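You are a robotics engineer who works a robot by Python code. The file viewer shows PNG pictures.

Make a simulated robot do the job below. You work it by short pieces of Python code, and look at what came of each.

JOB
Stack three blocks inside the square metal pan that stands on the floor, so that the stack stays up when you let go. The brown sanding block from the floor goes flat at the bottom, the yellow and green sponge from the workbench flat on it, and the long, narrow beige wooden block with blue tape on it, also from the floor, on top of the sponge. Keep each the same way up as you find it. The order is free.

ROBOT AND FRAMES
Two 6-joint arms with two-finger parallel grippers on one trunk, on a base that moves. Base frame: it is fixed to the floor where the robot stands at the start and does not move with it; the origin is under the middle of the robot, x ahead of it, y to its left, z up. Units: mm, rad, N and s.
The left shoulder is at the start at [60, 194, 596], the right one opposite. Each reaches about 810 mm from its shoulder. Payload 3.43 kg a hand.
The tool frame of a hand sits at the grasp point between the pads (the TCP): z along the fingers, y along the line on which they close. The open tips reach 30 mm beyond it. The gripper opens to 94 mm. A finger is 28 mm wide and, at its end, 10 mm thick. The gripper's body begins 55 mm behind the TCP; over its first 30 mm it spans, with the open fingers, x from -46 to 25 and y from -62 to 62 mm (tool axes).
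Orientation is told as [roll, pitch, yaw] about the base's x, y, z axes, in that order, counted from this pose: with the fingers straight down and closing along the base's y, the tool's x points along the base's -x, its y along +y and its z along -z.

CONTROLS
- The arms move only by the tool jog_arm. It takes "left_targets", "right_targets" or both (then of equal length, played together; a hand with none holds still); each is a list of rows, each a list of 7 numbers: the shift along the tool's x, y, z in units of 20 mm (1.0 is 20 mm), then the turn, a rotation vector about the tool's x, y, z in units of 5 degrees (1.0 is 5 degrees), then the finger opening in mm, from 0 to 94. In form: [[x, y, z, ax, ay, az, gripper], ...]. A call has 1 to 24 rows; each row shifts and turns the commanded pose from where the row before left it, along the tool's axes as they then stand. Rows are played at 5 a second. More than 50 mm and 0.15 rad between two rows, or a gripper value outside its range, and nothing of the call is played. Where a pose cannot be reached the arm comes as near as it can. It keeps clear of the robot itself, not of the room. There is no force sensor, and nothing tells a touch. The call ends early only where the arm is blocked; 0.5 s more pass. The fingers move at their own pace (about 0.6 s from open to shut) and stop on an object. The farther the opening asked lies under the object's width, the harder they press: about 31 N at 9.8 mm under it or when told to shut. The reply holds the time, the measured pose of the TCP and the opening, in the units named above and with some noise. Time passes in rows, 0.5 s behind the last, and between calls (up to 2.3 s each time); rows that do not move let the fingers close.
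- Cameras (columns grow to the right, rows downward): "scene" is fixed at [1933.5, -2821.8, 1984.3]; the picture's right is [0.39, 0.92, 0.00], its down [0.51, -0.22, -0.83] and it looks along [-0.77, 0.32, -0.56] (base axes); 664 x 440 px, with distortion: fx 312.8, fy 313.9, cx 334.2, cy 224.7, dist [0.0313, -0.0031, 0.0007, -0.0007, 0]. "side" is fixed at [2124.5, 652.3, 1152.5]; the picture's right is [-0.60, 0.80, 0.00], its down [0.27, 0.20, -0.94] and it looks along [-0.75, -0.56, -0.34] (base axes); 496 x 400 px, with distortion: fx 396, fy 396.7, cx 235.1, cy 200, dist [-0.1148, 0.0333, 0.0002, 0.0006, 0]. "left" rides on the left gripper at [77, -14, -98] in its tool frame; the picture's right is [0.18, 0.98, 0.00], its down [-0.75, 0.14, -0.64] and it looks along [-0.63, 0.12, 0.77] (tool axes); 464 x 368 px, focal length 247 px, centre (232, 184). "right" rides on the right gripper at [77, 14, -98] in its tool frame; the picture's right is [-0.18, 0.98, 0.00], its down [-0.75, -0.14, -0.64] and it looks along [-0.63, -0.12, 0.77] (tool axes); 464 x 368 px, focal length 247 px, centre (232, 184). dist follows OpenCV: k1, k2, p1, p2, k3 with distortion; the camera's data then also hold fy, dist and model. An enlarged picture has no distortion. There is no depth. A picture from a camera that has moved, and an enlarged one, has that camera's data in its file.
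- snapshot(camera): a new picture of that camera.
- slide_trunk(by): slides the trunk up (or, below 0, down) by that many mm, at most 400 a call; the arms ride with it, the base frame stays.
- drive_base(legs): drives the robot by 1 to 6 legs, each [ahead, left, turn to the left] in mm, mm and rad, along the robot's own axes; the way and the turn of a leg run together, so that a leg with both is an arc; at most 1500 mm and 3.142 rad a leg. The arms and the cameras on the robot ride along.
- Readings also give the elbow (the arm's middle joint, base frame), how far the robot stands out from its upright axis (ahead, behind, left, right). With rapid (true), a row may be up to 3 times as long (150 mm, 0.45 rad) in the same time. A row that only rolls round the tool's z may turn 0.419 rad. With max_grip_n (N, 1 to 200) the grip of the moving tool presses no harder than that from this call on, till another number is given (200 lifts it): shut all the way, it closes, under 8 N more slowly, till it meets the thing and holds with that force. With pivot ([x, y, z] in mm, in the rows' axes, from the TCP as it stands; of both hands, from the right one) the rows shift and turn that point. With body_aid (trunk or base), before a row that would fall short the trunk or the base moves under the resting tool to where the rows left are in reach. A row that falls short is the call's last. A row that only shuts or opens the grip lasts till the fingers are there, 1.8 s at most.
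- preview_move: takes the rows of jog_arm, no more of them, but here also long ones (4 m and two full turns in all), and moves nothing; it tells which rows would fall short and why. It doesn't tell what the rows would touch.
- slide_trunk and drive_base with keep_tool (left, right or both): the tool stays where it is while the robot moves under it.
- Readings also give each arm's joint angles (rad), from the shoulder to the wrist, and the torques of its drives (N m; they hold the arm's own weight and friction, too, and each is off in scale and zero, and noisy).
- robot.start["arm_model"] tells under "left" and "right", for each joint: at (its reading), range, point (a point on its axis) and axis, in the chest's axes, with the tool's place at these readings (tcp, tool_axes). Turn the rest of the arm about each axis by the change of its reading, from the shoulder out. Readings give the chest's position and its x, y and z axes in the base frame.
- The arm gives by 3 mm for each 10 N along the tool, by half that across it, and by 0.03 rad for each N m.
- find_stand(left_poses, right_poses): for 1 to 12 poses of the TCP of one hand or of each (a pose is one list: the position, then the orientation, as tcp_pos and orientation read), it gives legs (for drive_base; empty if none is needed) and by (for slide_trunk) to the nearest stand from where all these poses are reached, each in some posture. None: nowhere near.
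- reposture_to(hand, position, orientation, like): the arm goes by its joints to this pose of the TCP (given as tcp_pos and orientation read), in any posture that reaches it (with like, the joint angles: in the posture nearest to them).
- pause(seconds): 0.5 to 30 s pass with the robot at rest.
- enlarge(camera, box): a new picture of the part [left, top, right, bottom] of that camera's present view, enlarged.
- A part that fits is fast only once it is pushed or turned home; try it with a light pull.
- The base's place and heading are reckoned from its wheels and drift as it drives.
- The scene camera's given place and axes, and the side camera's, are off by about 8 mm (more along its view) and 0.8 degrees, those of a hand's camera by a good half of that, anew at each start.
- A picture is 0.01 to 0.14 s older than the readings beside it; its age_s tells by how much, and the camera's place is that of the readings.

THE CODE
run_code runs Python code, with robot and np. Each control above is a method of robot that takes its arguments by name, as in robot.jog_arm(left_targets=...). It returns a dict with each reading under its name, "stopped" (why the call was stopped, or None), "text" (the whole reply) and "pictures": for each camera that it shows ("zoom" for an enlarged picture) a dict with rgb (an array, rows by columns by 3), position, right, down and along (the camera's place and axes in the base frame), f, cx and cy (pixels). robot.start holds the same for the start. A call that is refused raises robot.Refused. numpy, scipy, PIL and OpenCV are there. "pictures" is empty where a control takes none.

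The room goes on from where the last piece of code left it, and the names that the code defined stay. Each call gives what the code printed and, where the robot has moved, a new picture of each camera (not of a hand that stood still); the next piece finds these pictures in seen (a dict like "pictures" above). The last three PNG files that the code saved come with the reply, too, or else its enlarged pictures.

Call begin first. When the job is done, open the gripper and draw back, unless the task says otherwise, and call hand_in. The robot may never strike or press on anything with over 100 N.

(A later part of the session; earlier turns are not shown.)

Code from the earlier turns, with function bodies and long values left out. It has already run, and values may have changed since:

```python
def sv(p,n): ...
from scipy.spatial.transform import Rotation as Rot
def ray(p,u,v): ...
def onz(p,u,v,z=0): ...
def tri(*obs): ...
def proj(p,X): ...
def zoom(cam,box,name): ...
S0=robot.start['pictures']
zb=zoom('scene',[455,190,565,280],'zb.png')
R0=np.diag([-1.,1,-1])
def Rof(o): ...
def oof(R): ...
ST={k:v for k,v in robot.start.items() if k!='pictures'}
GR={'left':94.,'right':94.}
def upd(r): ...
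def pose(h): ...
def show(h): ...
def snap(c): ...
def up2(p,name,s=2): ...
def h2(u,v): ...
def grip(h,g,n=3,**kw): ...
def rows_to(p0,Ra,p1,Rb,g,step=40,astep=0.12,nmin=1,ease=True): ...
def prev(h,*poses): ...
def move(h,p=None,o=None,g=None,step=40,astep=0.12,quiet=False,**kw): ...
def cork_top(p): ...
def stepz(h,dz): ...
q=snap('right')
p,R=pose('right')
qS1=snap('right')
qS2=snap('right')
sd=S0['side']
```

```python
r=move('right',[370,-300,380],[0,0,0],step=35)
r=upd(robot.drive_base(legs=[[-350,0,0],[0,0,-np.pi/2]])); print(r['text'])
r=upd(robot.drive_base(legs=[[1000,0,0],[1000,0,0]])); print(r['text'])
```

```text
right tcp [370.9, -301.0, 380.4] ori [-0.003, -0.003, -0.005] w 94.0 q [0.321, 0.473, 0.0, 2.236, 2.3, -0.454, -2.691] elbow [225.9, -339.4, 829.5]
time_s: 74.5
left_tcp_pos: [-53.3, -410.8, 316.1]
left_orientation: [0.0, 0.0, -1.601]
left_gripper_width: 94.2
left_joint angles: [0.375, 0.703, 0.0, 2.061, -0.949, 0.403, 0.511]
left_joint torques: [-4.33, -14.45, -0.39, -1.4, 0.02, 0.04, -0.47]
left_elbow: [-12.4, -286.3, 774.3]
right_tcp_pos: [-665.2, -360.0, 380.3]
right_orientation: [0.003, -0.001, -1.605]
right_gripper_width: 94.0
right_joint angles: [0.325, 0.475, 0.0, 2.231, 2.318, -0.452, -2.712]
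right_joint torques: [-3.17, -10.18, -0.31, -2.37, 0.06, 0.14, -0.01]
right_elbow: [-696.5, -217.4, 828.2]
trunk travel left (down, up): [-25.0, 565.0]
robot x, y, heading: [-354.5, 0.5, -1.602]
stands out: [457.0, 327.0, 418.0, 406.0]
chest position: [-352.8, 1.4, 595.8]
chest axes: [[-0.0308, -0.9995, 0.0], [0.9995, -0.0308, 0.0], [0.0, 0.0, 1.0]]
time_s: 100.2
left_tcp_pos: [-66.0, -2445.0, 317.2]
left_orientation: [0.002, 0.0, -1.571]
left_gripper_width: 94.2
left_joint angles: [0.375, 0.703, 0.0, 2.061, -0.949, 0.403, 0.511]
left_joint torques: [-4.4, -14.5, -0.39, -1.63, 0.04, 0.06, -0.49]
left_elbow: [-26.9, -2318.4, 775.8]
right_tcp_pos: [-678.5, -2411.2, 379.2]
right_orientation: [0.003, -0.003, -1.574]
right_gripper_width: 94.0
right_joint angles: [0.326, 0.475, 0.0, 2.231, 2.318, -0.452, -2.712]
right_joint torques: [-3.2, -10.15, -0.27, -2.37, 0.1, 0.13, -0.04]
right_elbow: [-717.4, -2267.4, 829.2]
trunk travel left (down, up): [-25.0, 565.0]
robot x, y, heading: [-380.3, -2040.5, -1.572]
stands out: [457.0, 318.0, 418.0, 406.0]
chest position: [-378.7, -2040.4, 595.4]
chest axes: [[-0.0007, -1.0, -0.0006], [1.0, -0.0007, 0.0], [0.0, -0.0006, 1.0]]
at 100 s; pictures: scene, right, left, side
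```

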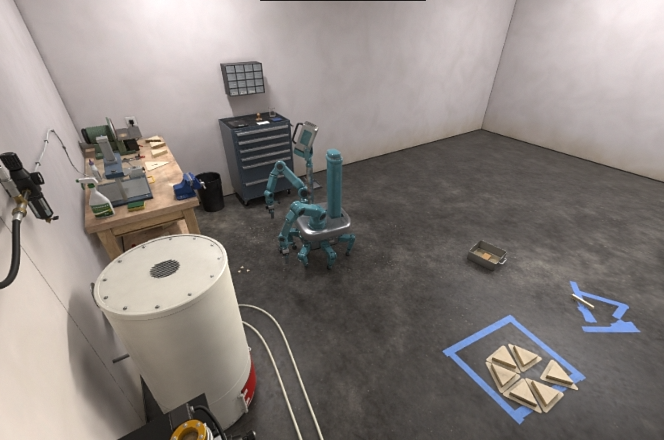

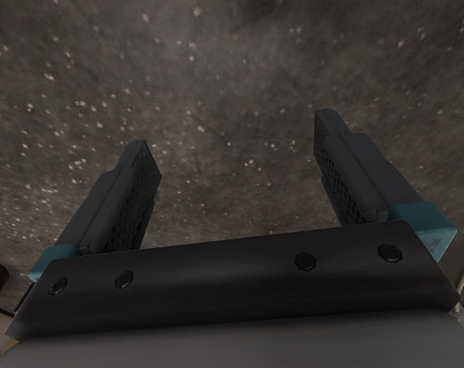

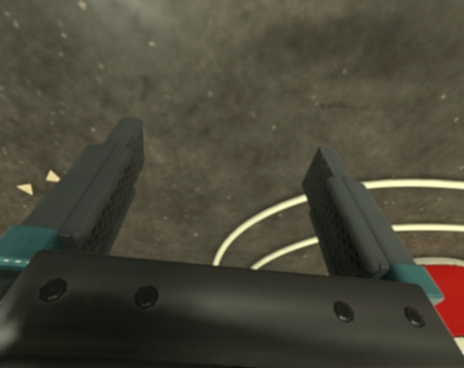

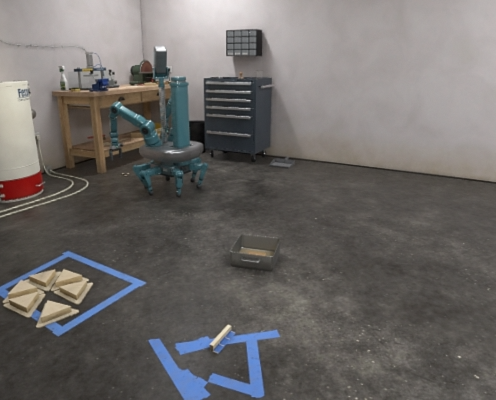

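```python
qL0=snap('left')
print('scraps',[onz(qL0,*p,z=10).round() for p in [(26,188),(53,177)]])
print('cable',[onz(qL0,*p,z=8).round() for p in [(216,264),(228,240),(260,215),(305,198),(365,185),(460,185)]])
r=upd(robot.slide_trunk(by=400)); r=upd(robot.slide_trunk(by=160)); print(r['text'])
H=-np.pi/2
def Rhp(yaw,pitch=0,roll=0):  # heading yaw, fingers tilted forward by pitch
    return Rot.from_euler('z',yaw).as_matrix()@Rot.from_euler('y',-pitch).as_matrix()@Rot.from_euler('x',roll).as_matrix()@R0
r=move('left',[-160,-2480,1080],Rhp(H,0.25),step=40)
qL1=snap('left'); up2(qL1,'c.png')
r=move('right',[-560,-2480,1130],Rhp(H+0.35,0.5),step=40)
qR1=snap('right'); up2(qR1,'d.png')
```

```text
scraps [array([ -456., -2794.,    10.]), array([ -390., -2750.,    10.])]
cable [array([   -7., -3013.,     8.]), array([    8., -2895.,     8.]), array([   67., -2785.,     8.]), array([  153., -2712.,     8.]), array([  266., -2652.,     8.]), array([  468., -2614.,     8.])]
time_s: 108.1
left_tcp_pos: [-66.2, -2444.2, 877.8]
left_orientation: [0.002, 0.0, -1.571]
left_gripper_width: 94.2
left_joint angles: [0.375, 0.703, 0.0, 2.061, -0.949, 0.403, 0.513]
left_joint torques: [-4.77, -15.14, -0.38, -1.33, 0.07, 0.08, -0.52]
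left_elbow: [-28.7, -2317.7, 1334.6]
right_tcp_pos: [-679.3, -2410.8, 939.1]
right_orientation: [0.003, -0.003, -1.574]
right_gripper_width: 94.0
right_joint angles: [0.326, 0.473, 0.0, 2.231, 2.323, -0.454, -2.717]
right_joint torques: [-3.34, -10.54, -0.28, -2.26, 0.13, 0.07, -0.05]
right_elbow: [-716.9, -2271.5, 1386.3]
trunk travel left (down, up): [-585.0, 5.0]
robot x, y, heading: [-380.3, -2040.4, -1.572]
stands out: [457.0, 318.0, 418.0, 406.0]
chest position: [-377.3, -2039.6, 1155.4]
chest axes: [[-0.0007, -1.0, 0.0002], [1.0, -0.0007, 0.0], [0.0, 0.0002, 1.0]]
left tcp [-160.5, -2480.8, 1081.8] ori [0.001, -0.247, -1.569] w 94.2 q [-0.065, 0.236, 0.0, 2.129, -0.627, 0.635, 0.51] elbow [-87.5, -2209.2, 1440.2]
right tcp [-558.8, -2480.9, 1131.7] ori [-0.007, -0.5, -1.229] w 94.0 q [-0.126, 0.07, 0.0, 2.234, 2.616, -0.436, -3.007] elbow [-674.5, -2158.8, 1454.0]
at 113 s; pictures: scene, right, left, side, c.png, d.png
```

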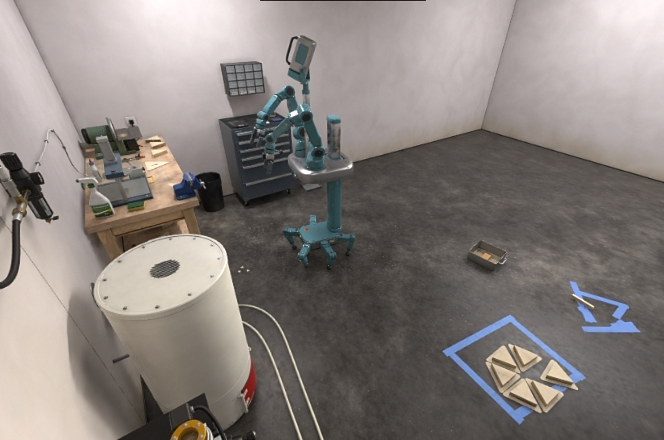

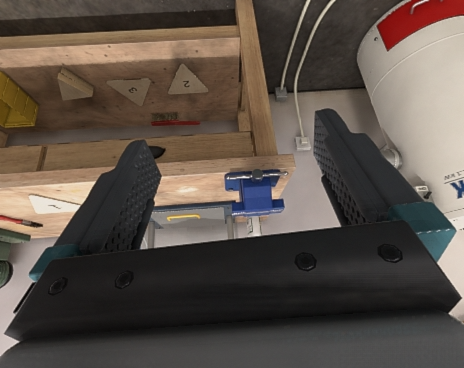

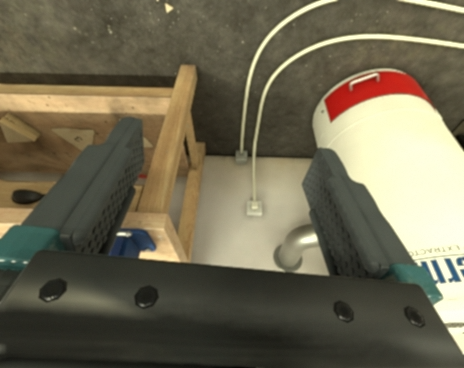

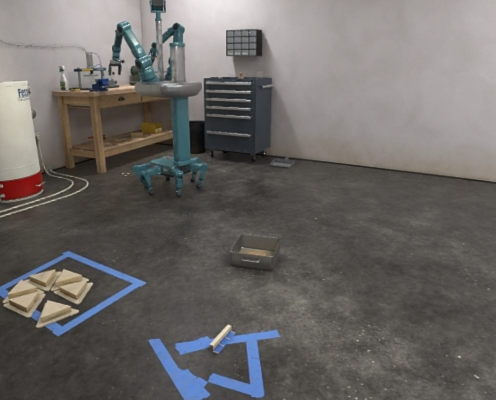

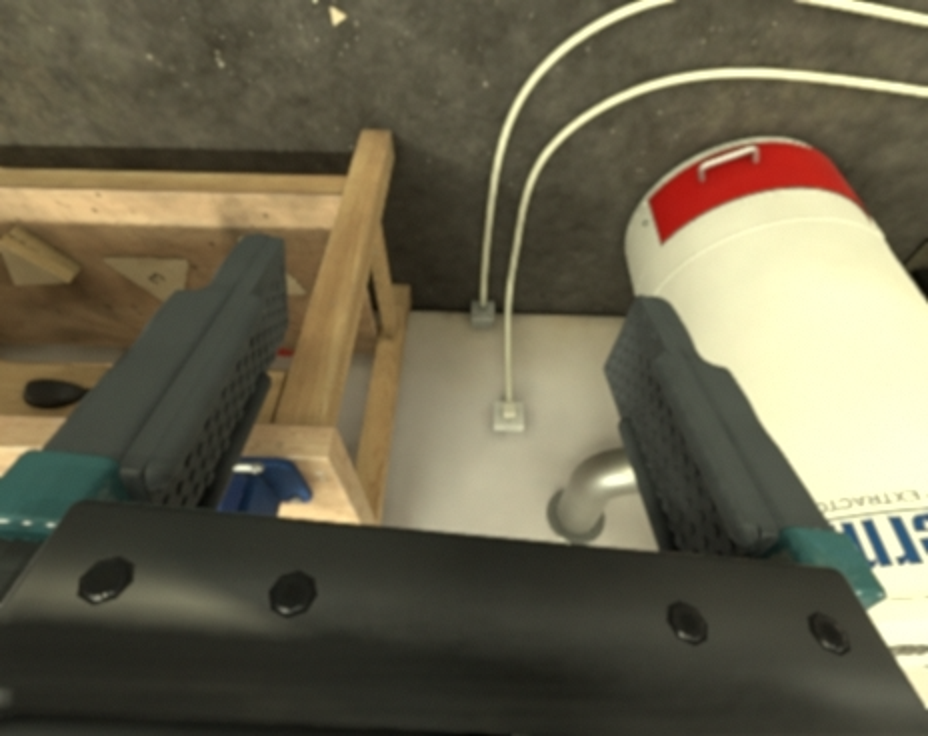

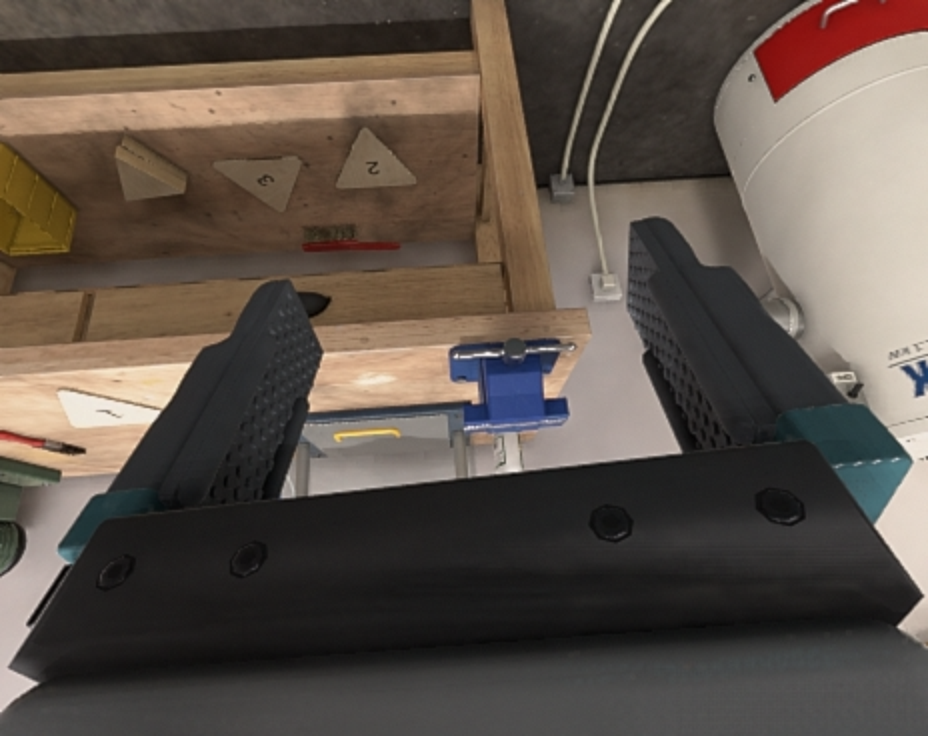

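```python
print('corner top',tri((qR1,*h2(590,337)),(qL1,*h2(329,459))))
print('front edge',[onz(qR1,*h2(*p),z=855).round() for p in [(590,337),(330,352),(0,377)]])
print('leg',[onz(qL1,*h2(*p)).round() for p in [(360,130),(391,131),(411,286)]])
CAB=[onz(qL1,*h2(*p),z=8).round() for p in [(484,295),(492,200),(505,130),(535,78),(580,37),(630,10),(670,0),(810,0),(927,19)]]
print('cable',CAB)
print('extractor',[onz(qL1,*h2(*p)).round() for p in [(625,250),(640,200),(700,152),(770,137),(820,152)]])
print('scrap',onz(qL1,*h2(337,15),z=10))
r=move('right',[-430,-2620,1200],Rhp(H+0.2,0.75),step=40)
qR2=snap('right'); up2(qR2,'c.png')
zR2=zoom('right',[150,80,330,240],'e.png')
r=move('left',[-250,-2500,950],Rhp(H,-0.15),step=40)
qL2=snap('left'); up2(qL2,'d.png')
```

```text
corner top (array([ -253.934, -3000.355,   877.336]), [1.9, 1.9])
front edge [array([ -232., -3042.,   855.]), array([ -643., -3098.,   855.]), array([-1139., -3187.,   855.])]
leg [array([ -361., -3050.,     0.]), array([ -287., -3037.,     0.]), array([ -190., -3544.,     0.])]
cable [array([   48., -3522.,     8.]), array([   -7., -3167.,     8.]), array([  -20., -2974.,     8.]), array([   15., -2849.,     8.]), array([   81., -2756.,     8.]), array([  160., -2692.,     8.]), array([  227., -2662.,     8.]), array([  484., -2611.,     8.]), array([  723., -2595.,     8.])]
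extractor [array([  413., -3255.,     0.]), array([  378., -3089.,     0.]), array([  457., -2934.,     0.]), array([  594., -2867.,     0.]), array([  733., -2876.,     0.])]
scrap [ -408.601 -2813.93     10.   ]
right tcp [-430.7, -2618.8, 1199.3] ori [0.01, -0.745, -1.368] w 94.0 q [-0.422, 0.436, 0.0, 1.733, 2.244, -0.499, -2.356] elbow [-599.9, -2253.7, 1435.4]
left tcp [-249.6, -2500.8, 950.7] ori [-0.003, 0.149, -1.571] w 94.2 q [-0.141, 0.803, 0.0, 1.777, -0.443, 0.817, 0.515] elbow [-150.6, -2354.5, 1350.1]
at 117 s; pictures: scene, right, left, side, c.png, e.png, d.png
```

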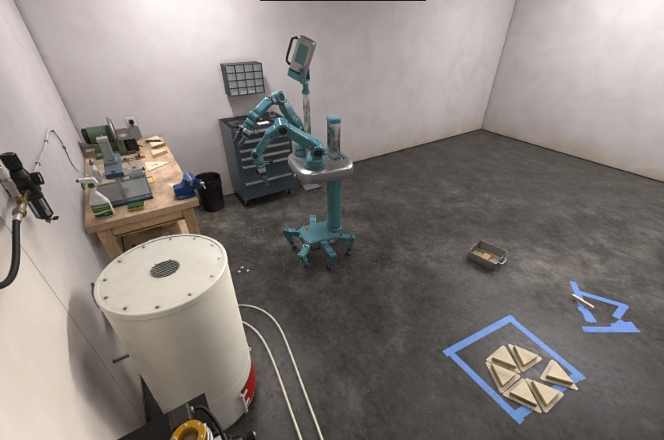

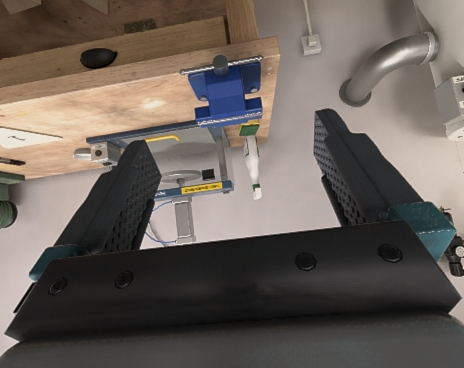

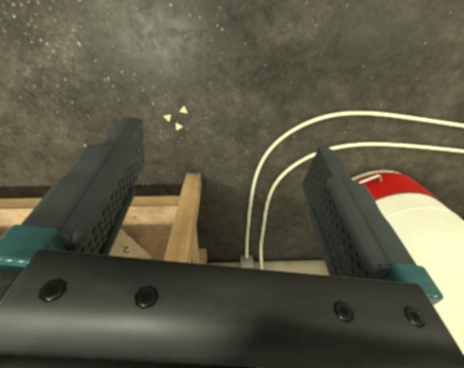

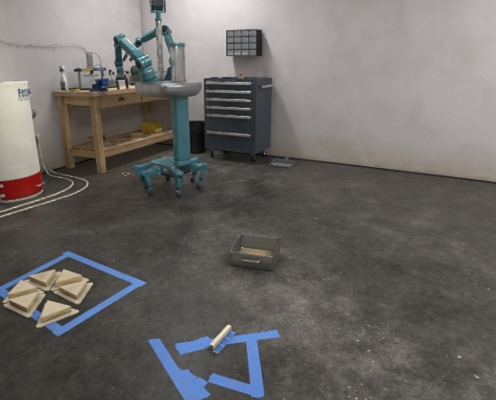

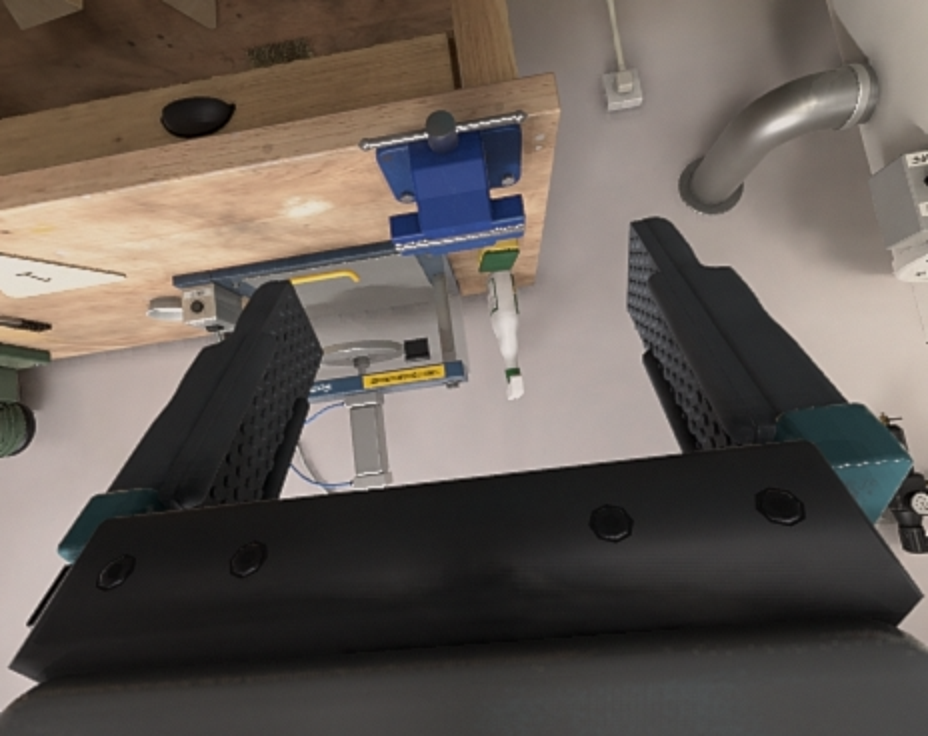

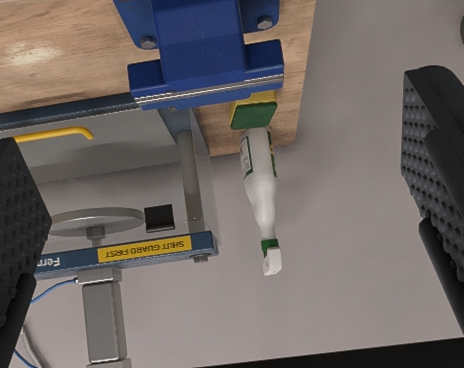

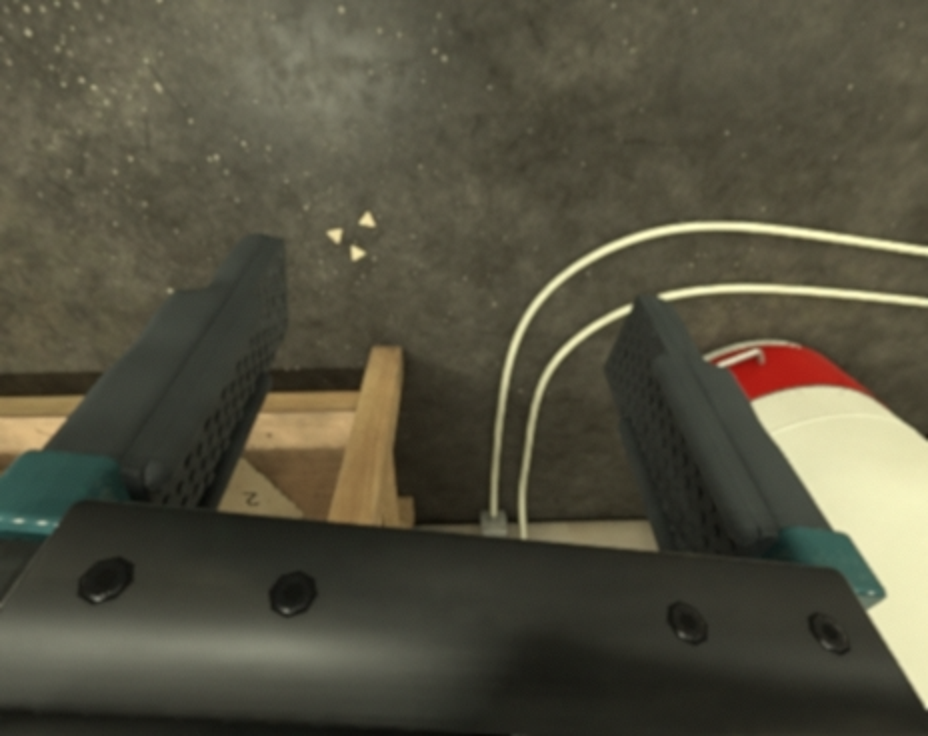

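```python
print('corner top',tri((qR1,*h2(590,337)),(qL1,*h2(329,459)),(qR2,*h2(560,108))))
for zt in (860,875):
    print(zt,'sponge',onz(zR2,254,114,zt+30).round(),'corner',onz(qR2,*h2(560,108),z=zt).round(),'back corner',onz(zR2,296,144,zt).round(),'front edge',onz(qR2,*h2(0,210),z=zt).round())
SCR=np.array([onz(qL2,*h2(*p),z=10) for p in [(367,219),(335,236),(357,254)]]); print(SCR)
CAB2=np.array([onz(qL2,*h2(*p),z=8) for p in [(494,510),(503,400),(515,345),(540,298),(580,264),(630,240),(700,227),(800,233),(927,252)]]); print(CAB2.round())
print('leg',onz(qL2,*h2(371,347)),onz(qL2,*h2(402,348)))
from scipy.spatial import ConvexHull
feet=np.array([[215,145],[0,275],[-215,145],[-215,-145],[0,-275],[215,-145]],float)
def dens(P,n=8): return np.vstack([np.linspace(P[i],P[i+1],n) for i in range(len(P)-1)])
obs=np.vstack([SCR[:,:2],dens(CAB2[:,:2])]); rad=np.r_[[25]*3,[8]*(len(obs)-3)]
def segd(P,a,b):
    t=np.clip((P-a)@(b-a)/((b-a)@(b-a)),0,1); return np.linalg.norm(P-(a+t[:,None]*(b-a)),axis=1)
def clear(x,y,h):
    c,s=np.cos(h),np.sin(h); F=feet@np.array([[c,s],[-s,c]])+[x,y]
    d=np.min([segd(obs,F[i],F[(i+1)%6]) for i in range(6)],axis=0)
    inside=np.all([np.cross(np.r_[F[(i+1)%6]-F[i],0],np.c_[obs-F[i],np.zeros(len(obs))])[:,2]>0 for i in range(6)],axis=0)
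    d[inside]*=-1
    df=np.min(np.linalg.norm(obs[:,None]-F[None],axis=2),axis=1)
    return (d-rad).min()-28,(df-rad).min()-28
SP=onz(zR2,254,114,900)[:2]
res=[]
for h in np.arange(-1.6,0.3,0.1):
    best=None
    for x in range(-350,50,15):
        for y in range(-2750,-2400,15):
            sh=np.array([x+60*np.cos(h)+194*np.sin(h),y+60*np.sin(h)-194*np.cos(h)]); D=np.linalg.norm(sh-SP)
            if best is not None and D>best[0]: continue
            a,b=clear(x,y,h)
            if a>15 and b>45: best=(D,x,y,h,a,b)
    print(np.round(best,2))
```

```text
corner top (array([ -254.21 , -2991.164,   878.359]), [3.8, 4.9, 6.4])
860 sponge [ -262. -3405.   890.] corner [ -245. -3007.   860.] back corner [ -117. -3708.   860.] front edge [ -941. -3123.   860.]
875 sponge [ -270. -3363.   905.] corner [ -253. -2985.   875.] back corner [ -131. -3657.   875.] front edge [ -920. -3097.   875.]
[[ -388.101 -2741.131    10.   ]
 [ -451.871 -2788.921    10.   ]
 [ -403.217 -2820.219    10.   ]]
[[   61. -3550.     8.]
 [   -3. -3147.     8.]
 [  -10. -2982.     8.]
 [   17. -2852.     8.]
 [   84. -2758.     8.]
 [  175. -2686.     8.]
 [  315. -2633.     8.]
 [  537. -2606.     8.]
 [  845. -2595.     8.]]
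leg [ -354.434 -3051.51      0.   ] [ -279.83  -3041.522     0.   ]
[  815.54  -140.   -2510.      -1.6     41.41    46.02]
[  782.19  -155.   -2525.      -1.5     26.75    45.36]
[  764.46  -170.   -2525.      -1.4     18.05    51.38]
[  745.9   -170.   -2525.      -1.3     18.55    49.78]
[  727.27  -155.   -2525.      -1.2     25.13    46.85]
[  725.54  -125.   -2510.      -1.1     46.87    49.37]
[  726.7   -140.   -2495.      -1.      41.93    45.97]
[  701.8    -95.   -2510.      -0.9     45.27    45.27]
[  677.99   -95.   -2525.      -0.8     40.63    45.92]
[  654.69  -110.   -2540.      -0.7     37.64    46.26]
[  663.17  -125.   -2525.      -0.6     40.66    52.11]
[  656.97  -155.   -2525.      -0.5     21.85    51.35]
[  654.53  -170.   -2525.      -0.4     15.1     64.07]
[  656.23  -170.   -2525.      -0.3     18.28    56.56]
[  660.55  -170.   -2525.      -0.2     18.4     50.58]
[  679.2   -185.   -2510.      -0.1     18.45    58.23]
[  699.73  -200.   -2495.       0.      19.62    51.65]
[  719.48  -230.   -2480.       0.1     15.39    50.97]
[  734.46  -110.   -2510.       0.2     42.3     53.63]
at 117 s; pictures: none, as the robot has not moved
```

```python
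def base(): return np.array(ST['robot x, y, heading'],float)
def b2w(p):
    x,y,h=base(); c,s=np.cos(h),np.sin(h); return np.array([x+c*p[0]-s*p[1],y+s*p[0]+c*p[1],p[2]])
def drive_to(x,y,h=None,**kw):
    bx,by,bh=base(); d=np.array([x-bx,y-by]); c,s=np.cos(bh),np.sin(bh)
    legs=[]
    if np.linalg.norm(d)>3: legs.append([float(c*d[0]+s*d[1]),float(-s*d[0]+c*d[1]),0.])
    if h is not None and abs(h-bh)>0.01: legs.append([0.,0.,float((h-bh+np.pi)%(2*np.pi)-np.pi)])
    t=ST['time_s']; r=upd(robot.drive_base(legs=legs,**kw)); print('base',ST['robot x, y, heading'],'stands',ST['stands out'],'dt',round(ST['time_s']-t,1)); return r
h=base()[2]
r=move('left',b2w([380,300,950]),Rhp(h,0),step=40)
r=move('right',b2w([330,-430,1180]),Rhp(h-0.9,0.45),step=40)
r=drive_to(-130,-2200,-0.6)
for y in range(-2200,-2560,-40): print(y,np.round(clear(-125,y,-0.6)),end='; ')
r=drive_to(-125,-2420,-0.6)
show('right');show('left')
qR3=snap('right'); up2(qR3,'c.png')
zf=zoom('side',[70,120,190,215],'zf.png')
```

```text
left tcp [-78.9, -2421.2, 948.8] ori [-0.001, 0.001, -1.571] w 94.2 q [0.295, 0.466, 0.0, 2.203, -0.77, 0.492, 0.394] elbow [-44.3, -2270.9, 1391.2]
right tcp [-810.0, -2369.7, 1177.7] ori [-0.003, -0.453, -2.468] w 94.0 q [0.387, -0.253, 0.0, 2.178, 2.389, -0.78, -2.251] elbow [-663.7, -2056.1, 1459.3]
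base [-125.3, -2203.8, -0.584] stands [432.0, 308.0, 401.0, 488.0] dt 10.8
-2200 [279. 279.]; -2240 [242. 242.]; -2280 [205. 205.]; -2320 [169. 169.]; -2360 [135. 135.]; -2400 [104. 104.]; -2440 [78. 78.]; -2480 [59. 60.]; -2520 [43. 55.]; base [-124.1, -2416.7, -0.606] stands [431.0, 306.0, 398.0, 490.0] dt 3.7
right tcp [-103.4, -2961.2, 1177.2] ori [0.0, -0.45, -1.507] w 94.0 q [0.387, -0.253, 0.0, 2.18, 2.388, -0.778, -2.25] elbow [-277.0, -2661.8, 1457.1]
left tcp [353.7, -2389.8, 949.2] ori [0.004, -0.002, -0.606] w 94.2 q [0.295, 0.466, 0.0, 2.201, -0.77, 0.492, 0.396] elbow [251.0, -2272.6, 1386.7]
at 136 s; pictures: scene, right, left, side, c.png, zf.png
```

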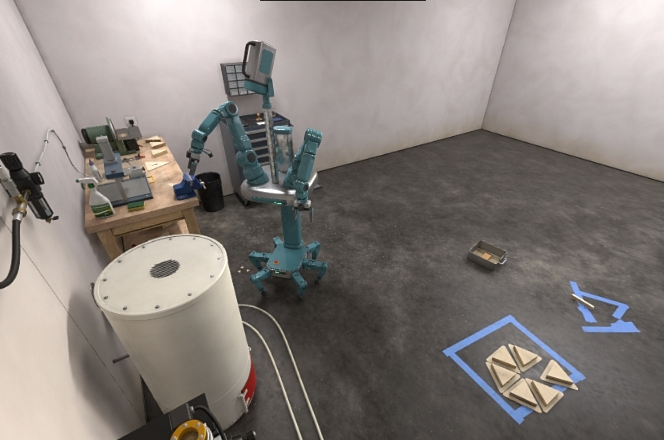

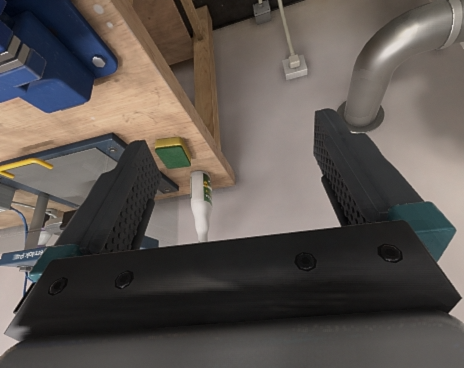

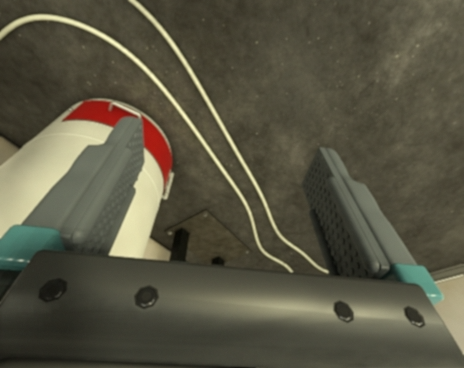

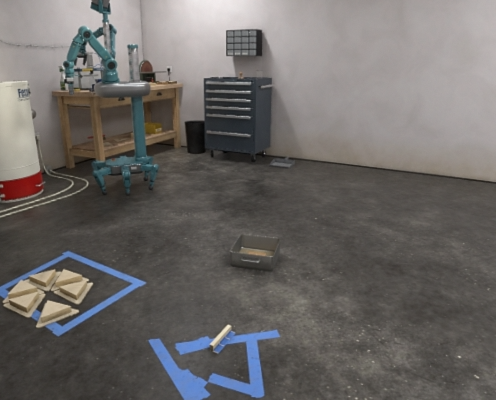

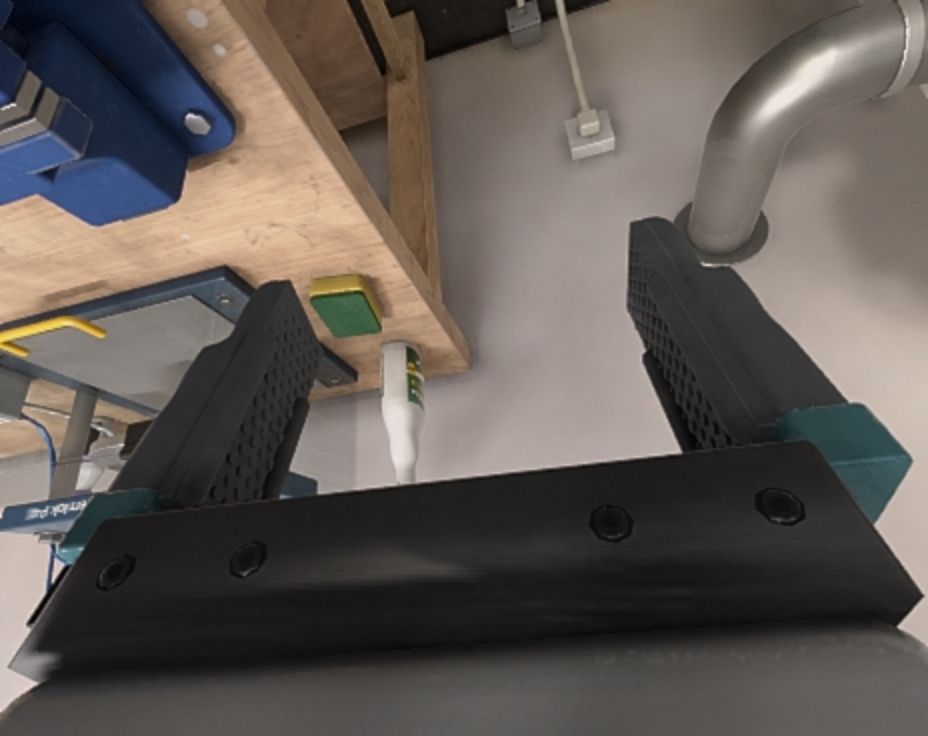

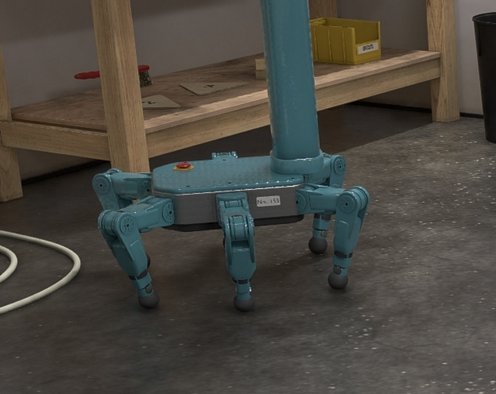

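```python
print('sponge',tri((zR2,254,114),(qR3,*h2(346,313))))
zf=zoom('scene',[225,235,335,325],'zf.png')
r=move('right',[-230,-3080,1200],Rhp(-1.45,0.45),step=30)
qR4=snap('right'); up2(qR4,'c.png')
zR4=zoom('right',[130,20,330,200],'e.png')
```

```text
sponge (array([ -270.809, -3359.087,   905.807]), [0.7, 0.7])
right tcp [-197.3, -3053.0, 1195.2] ori [-0.005, -0.452, -1.463] w 94.0 q [0.84, -0.131, 0.0, 1.848, 2.826, -0.724, -3.016] elbow [-250.5, -2697.3, 1458.7]
  !! off by 42.7 0.016
at 139 s; pictures: scene, right, side, zf.png, c.png, e.png
```

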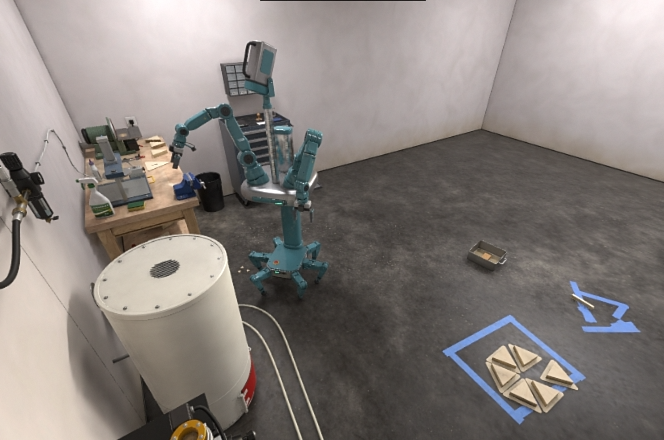

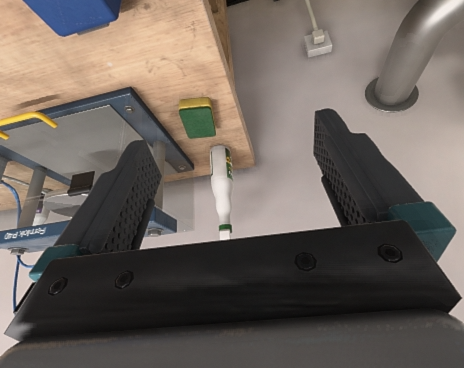

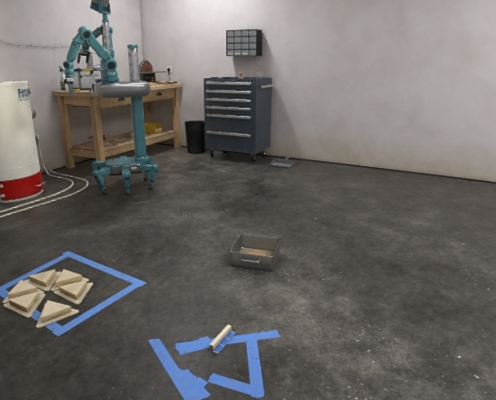

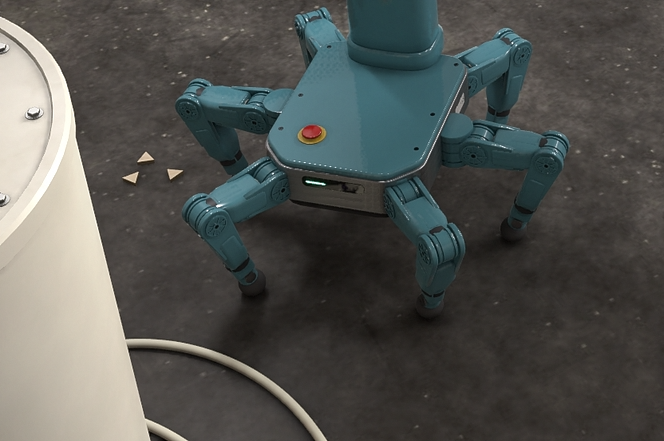

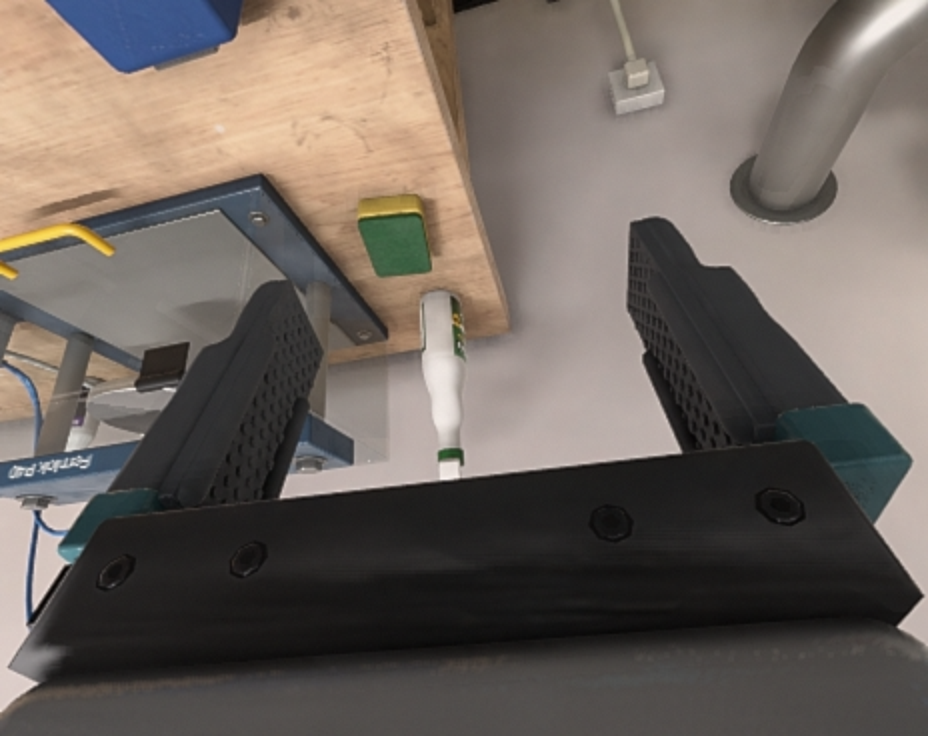

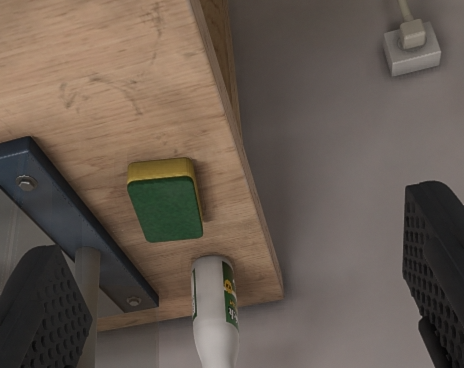

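```python
cS=[(125,182),(194,175),(205,237),(145,244)]
PS=np.array([onz(zR4,*c,z=906) for c in cS]); print(PS,PS.mean(0),np.linalg.norm(PS-np.roll(PS,1,0),axis=1))
d=(PS[3]-PS[0])+(PS[2]-PS[1]); print('yaw',np.arctan2(d[1],d[0]))
print('sponge',tri((qR4,*h2(396,245)),(qR3,*h2(346,313))),tri((qR4,*h2(396,245)),(zR2,254,114)))
print('press base corners',tri((qR4,*h2(262,175)),(qR3,*h2(225,266))),tri((qR4,*h2(388,339)),(qR3,*h2(357,379))))
print('press base at z',onz(qR4,*h2(262,175),z=890),onz(qR4,*h2(388,339),z=890))
print('bench back corner',tri((qR4,*h2(505,332)),(qR3,*h2(463,370))))
print('beam',tri((qR4,*h2(354,462)),(qR3,*h2(317,496))))
print('bottle',onz(qR4,*h2(441,293),z=875))
print('vise',tri((qR4,*h2(124,71)),(qR3,*h2(96,224))),tri((qR4,*h2(235,38)),(qR3,*h2(181,199))))
F=np.array([onz(zf,*p,z=25) for p in [(252,283),(430,304),(512,229),(234,165)]]); print('feet',F.round())
print('expected',[b2w([*f,25]).round() for f in [(215,-145),(215,145),(0,275),(0,-275)]])
print('scraps',[onz(zf,*p,z=10).round() for p in [(175,174),(146,157),(131,178)]])
print('cable',[onz(zf,*p,z=8).round() for p in [(130,343),(180,347),(230,363),(280,393),(320,437)]])
print(r['text'])
```

```text
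[[ -300.647 -3316.402   906.   ]
 [ -233.639 -3316.431   906.   ]
 [ -234.846 -3417.403   906.   ]
 [ -304.55  -3419.464   906.   ]] [ -268.42  -3367.425   906.   ] [103.135  67.008 100.978  69.735]
yaw -1.5958373334531413
sponge (array([ -270.331, -3361.902,   904.633]), [1.5, 1.5]) (array([ -269.882, -3364.426,   904.353]), [0.3, 0.3])
press base corners (array([ -379.452, -3274.032,   880.161]), [1.1, 1.1]) (array([ -326.232, -3593.196,   889.456]), [2.4, 2.4])
press base at z [ -373.982 -3266.232   890.   ] [ -325.33 -3596.3    890.  ]
bench back corner (array([ -148.325, -3608.106,   888.675]), [2.1, 2.1])
beam (array([ -346.904, -3490.268,  1100.262]), [3.3, 3.3])
bottle [ -234.518 -3508.698   875.   ]
vise (array([ -394.986, -3127.913,   943.502]), [1.1, 1.1]) (array([ -321.755, -3119.805,   937.954]), [0.4, 0.4])
feet [[  -40. -2642.    25.]
 [  125. -2373.    25.]
 [   10. -2183.    25.]
 [ -354. -2608.    25.]]
expected [array([  -30., -2659.,    25.]), array([  135., -2420.,    25.]), array([   33., -2191.,    25.]), array([ -281., -2643.,    25.])]
scraps [array([ -389., -2715.,    10.]), array([ -459., -2757.,    10.]), array([ -410., -2793.,    10.])]
cable [array([   -1., -2857.,     8.]), array([   40., -2782.,     8.]), array([  106., -2712.,     8.]), array([  200., -2650.,     8.]), array([  309., -2612.,     8.])]
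time_s: 138.8
left_tcp_pos: [356.7, -2388.7, 948.5]
left_orientation: [0.0, 0.001, -0.604]
left_gripper_width: 94.2
left_joint angles: [0.295, 0.466, 0.0, 2.201, -0.77, 0.492, 0.396]
left_joint torques: [-3.62, -12.36, -0.39, -2.06, 0.09, 0.03, -0.5]
left_elbow: [250.3, -2273.1, 1391.9]
right_tcp_pos: [-197.3, -3053.0, 1195.2]
right_orientation: [-0.005, -0.452, -1.463]
right_gripper_width: 94.0
right_joint angles: [0.84, -0.131, 0.0, 1.848, 2.826, -0.724, -3.016]
right_joint torques: [-1.27, -8.66, -0.3, -5.32, -0.1, 0.63, 0.02]
right_elbow: [-250.5, -2697.3, 1458.7]
right hand out of reach, approached as far as the arm can: row 6 (row 6: joint 6 at its end (1 is at the shoulder); short by 12.0 mm and 0.017 rad)
right joints allow a turn about the tool's z of: [5.934, 0.0]
trunk travel left (down, up): [-584.0, 6.0]
robot x, y, heading: [-124.1, -2417.1, -0.606]
stands out: [433.0, 306.0, 401.0, 619.0]
chest position: [-125.5, -2417.8, 1155.7]
chest axes: [[0.8223, -0.569, -0.0002], [0.569, 0.8223, -0.0005], [0.0004, 0.0003, 1.0]]
at 139 s; pictures: none, as the robot has not moved
```

```python
r=move('right',[-90,-2930,1230],Rhp(-1.55,0.45),step=30)
r=upd(robot.reposture_to(hand='right',position=[-90,-2930,1230],orientation=[float(x) for x in oof(Rhp(-1.55,0.45))],like=[0.4,-0.3,0,2.1,-0.7,0.8,0.8])); show('right')
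r=drive_to(-110,-2490,-0.65)
zf=zoom('scene',[225,235,335,325],'zf.png')
print('scraps',[proj(zf,s).round() for s in [[-389,-2715,10],[-459,-2757,10],[-410,-2793,10]]])
```

```text
right tcp [-90.6, -2930.8, 1229.2] ori [-0.005, -0.455, -1.55] w 94.0 q [0.171, -0.335, 0.0, 2.112, 2.389, -1.047, -2.131] elbow [-301.0, -2653.3, 1451.4]
right tcp [-90.3, -2929.9, 1230.6] ori [0.0, -0.448, -1.546] w 94.0 q [0.176, -0.332, 0.0, 2.103, -0.738, 1.047, 0.993] elbow [-300.4, -2653.4, 1453.8]
base [-109.9, -2488.3, -0.651] stands [432.0, 311.0, 400.0, 454.0] dt 2.7
scraps [array([175., 174.]), array([146., 157.]), array([131., 178.])]
at 149 s; pictures: scene, right, left, side, zf.png
```

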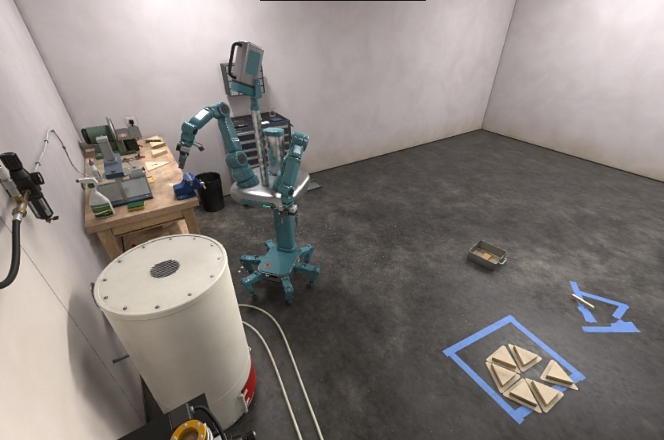

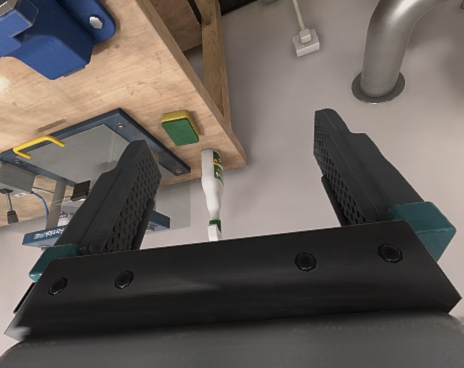

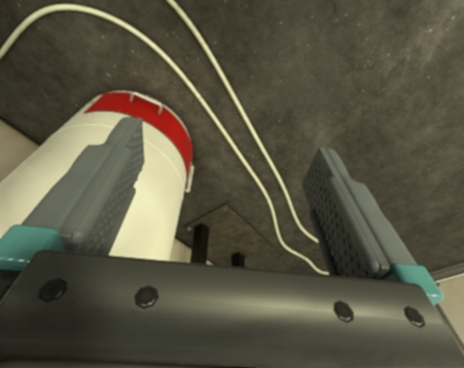

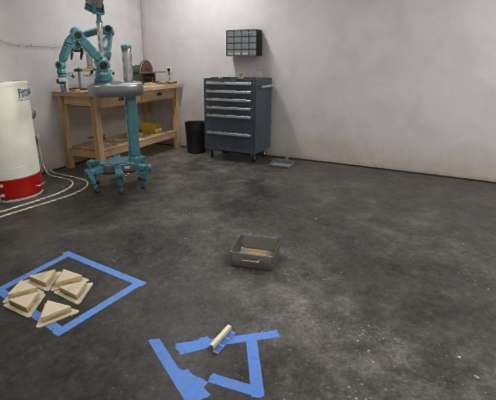

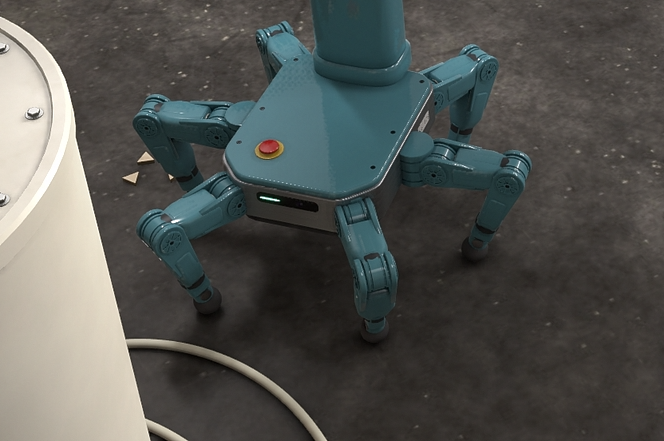

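```python
print('feet',[onz(zf,*p,z=25).round() for p in [(207,301),(374,329),(475,249)]], 'ankle', onz(zf,190,181,z=75).round(), onz(zf,201,287,z=75).round())
r=drive_to(-114,-2532)
zf=zoom('scene',[225,235,335,325],'zf.png')
for t in (0.25,0.3,0.35,0.4):
    print(t); r=prev('right',([-250,-3200,1080],Rhp(-1.59,t)),([-269,-3358,909],Rhp(-1.59,t)))
```

```text
feet [array([  -28., -2721.,    25.]), array([  142., -2476.,    25.]), array([   31., -2260.,    25.])] ankle [ -283. -2696.    75.] [  -14. -2727.    75.]
base [-115.1, -2538.1, -0.648] stands [433.0, 308.0, 400.0, 454.0] dt 1.8
0.25
every row is in reach
0.3
every row is in reach
0.35
every row is in reach
0.4
every row is in reach
at 151 s; pictures: scene, right, left, side, zf.png
```

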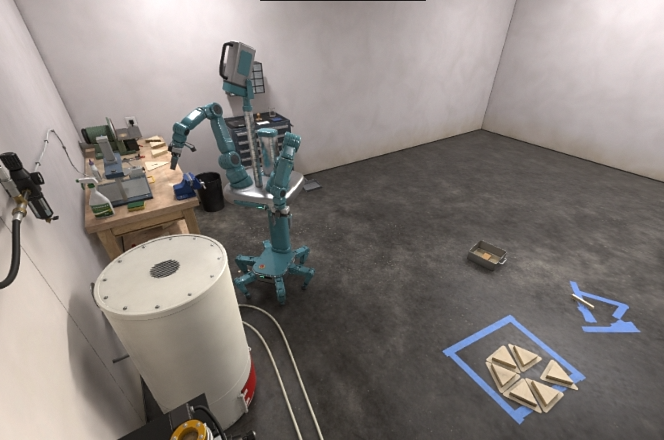

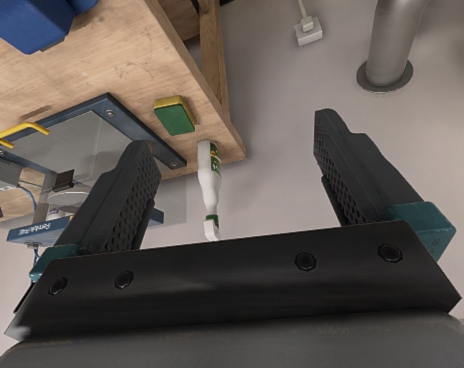

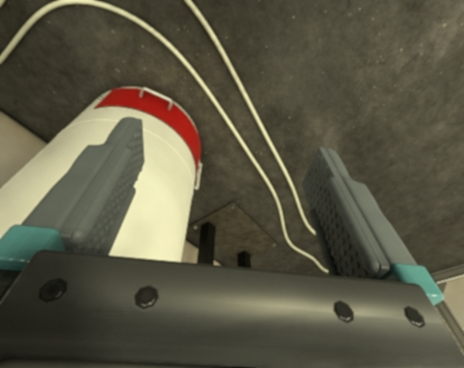

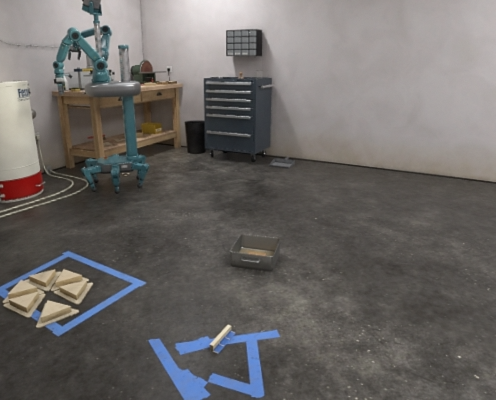

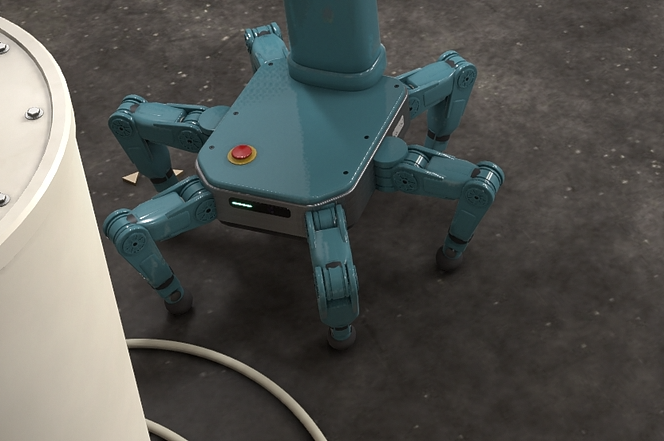

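```python
r=move('right',[-220,-3200,1130],Rhp(-1.59,0.3),step=30)
qa=snap('right'); up2(qa,'a.png')
r=move('right',[-262,-3315,1010],Rhp(-1.59,0.3),step=20)
qb=snap('right'); up2(qb,'b.png')
za=zoom('scene',[85,135,225,230],'za.png')
```

```text
right tcp [-220.3, -3197.7, 1129.6] ori [-0.004, -0.299, -1.589] w 94.0 q [0.88, 0.096, 0.0, 1.717, -0.323, 0.773, 0.199] elbow [-246.2, -2874.1, 1433.0]
right tcp [-262.3, -3315.3, 1012.4] ori [0.007, -0.297, -1.594] w 94.0 q [1.023, 0.613, 0.0, 1.192, -0.199, 0.749, -0.007] elbow [-251.6, -2997.3, 1318.2]
at 156 s; pictures: scene, right, side, a.png, b.png, za.png
```

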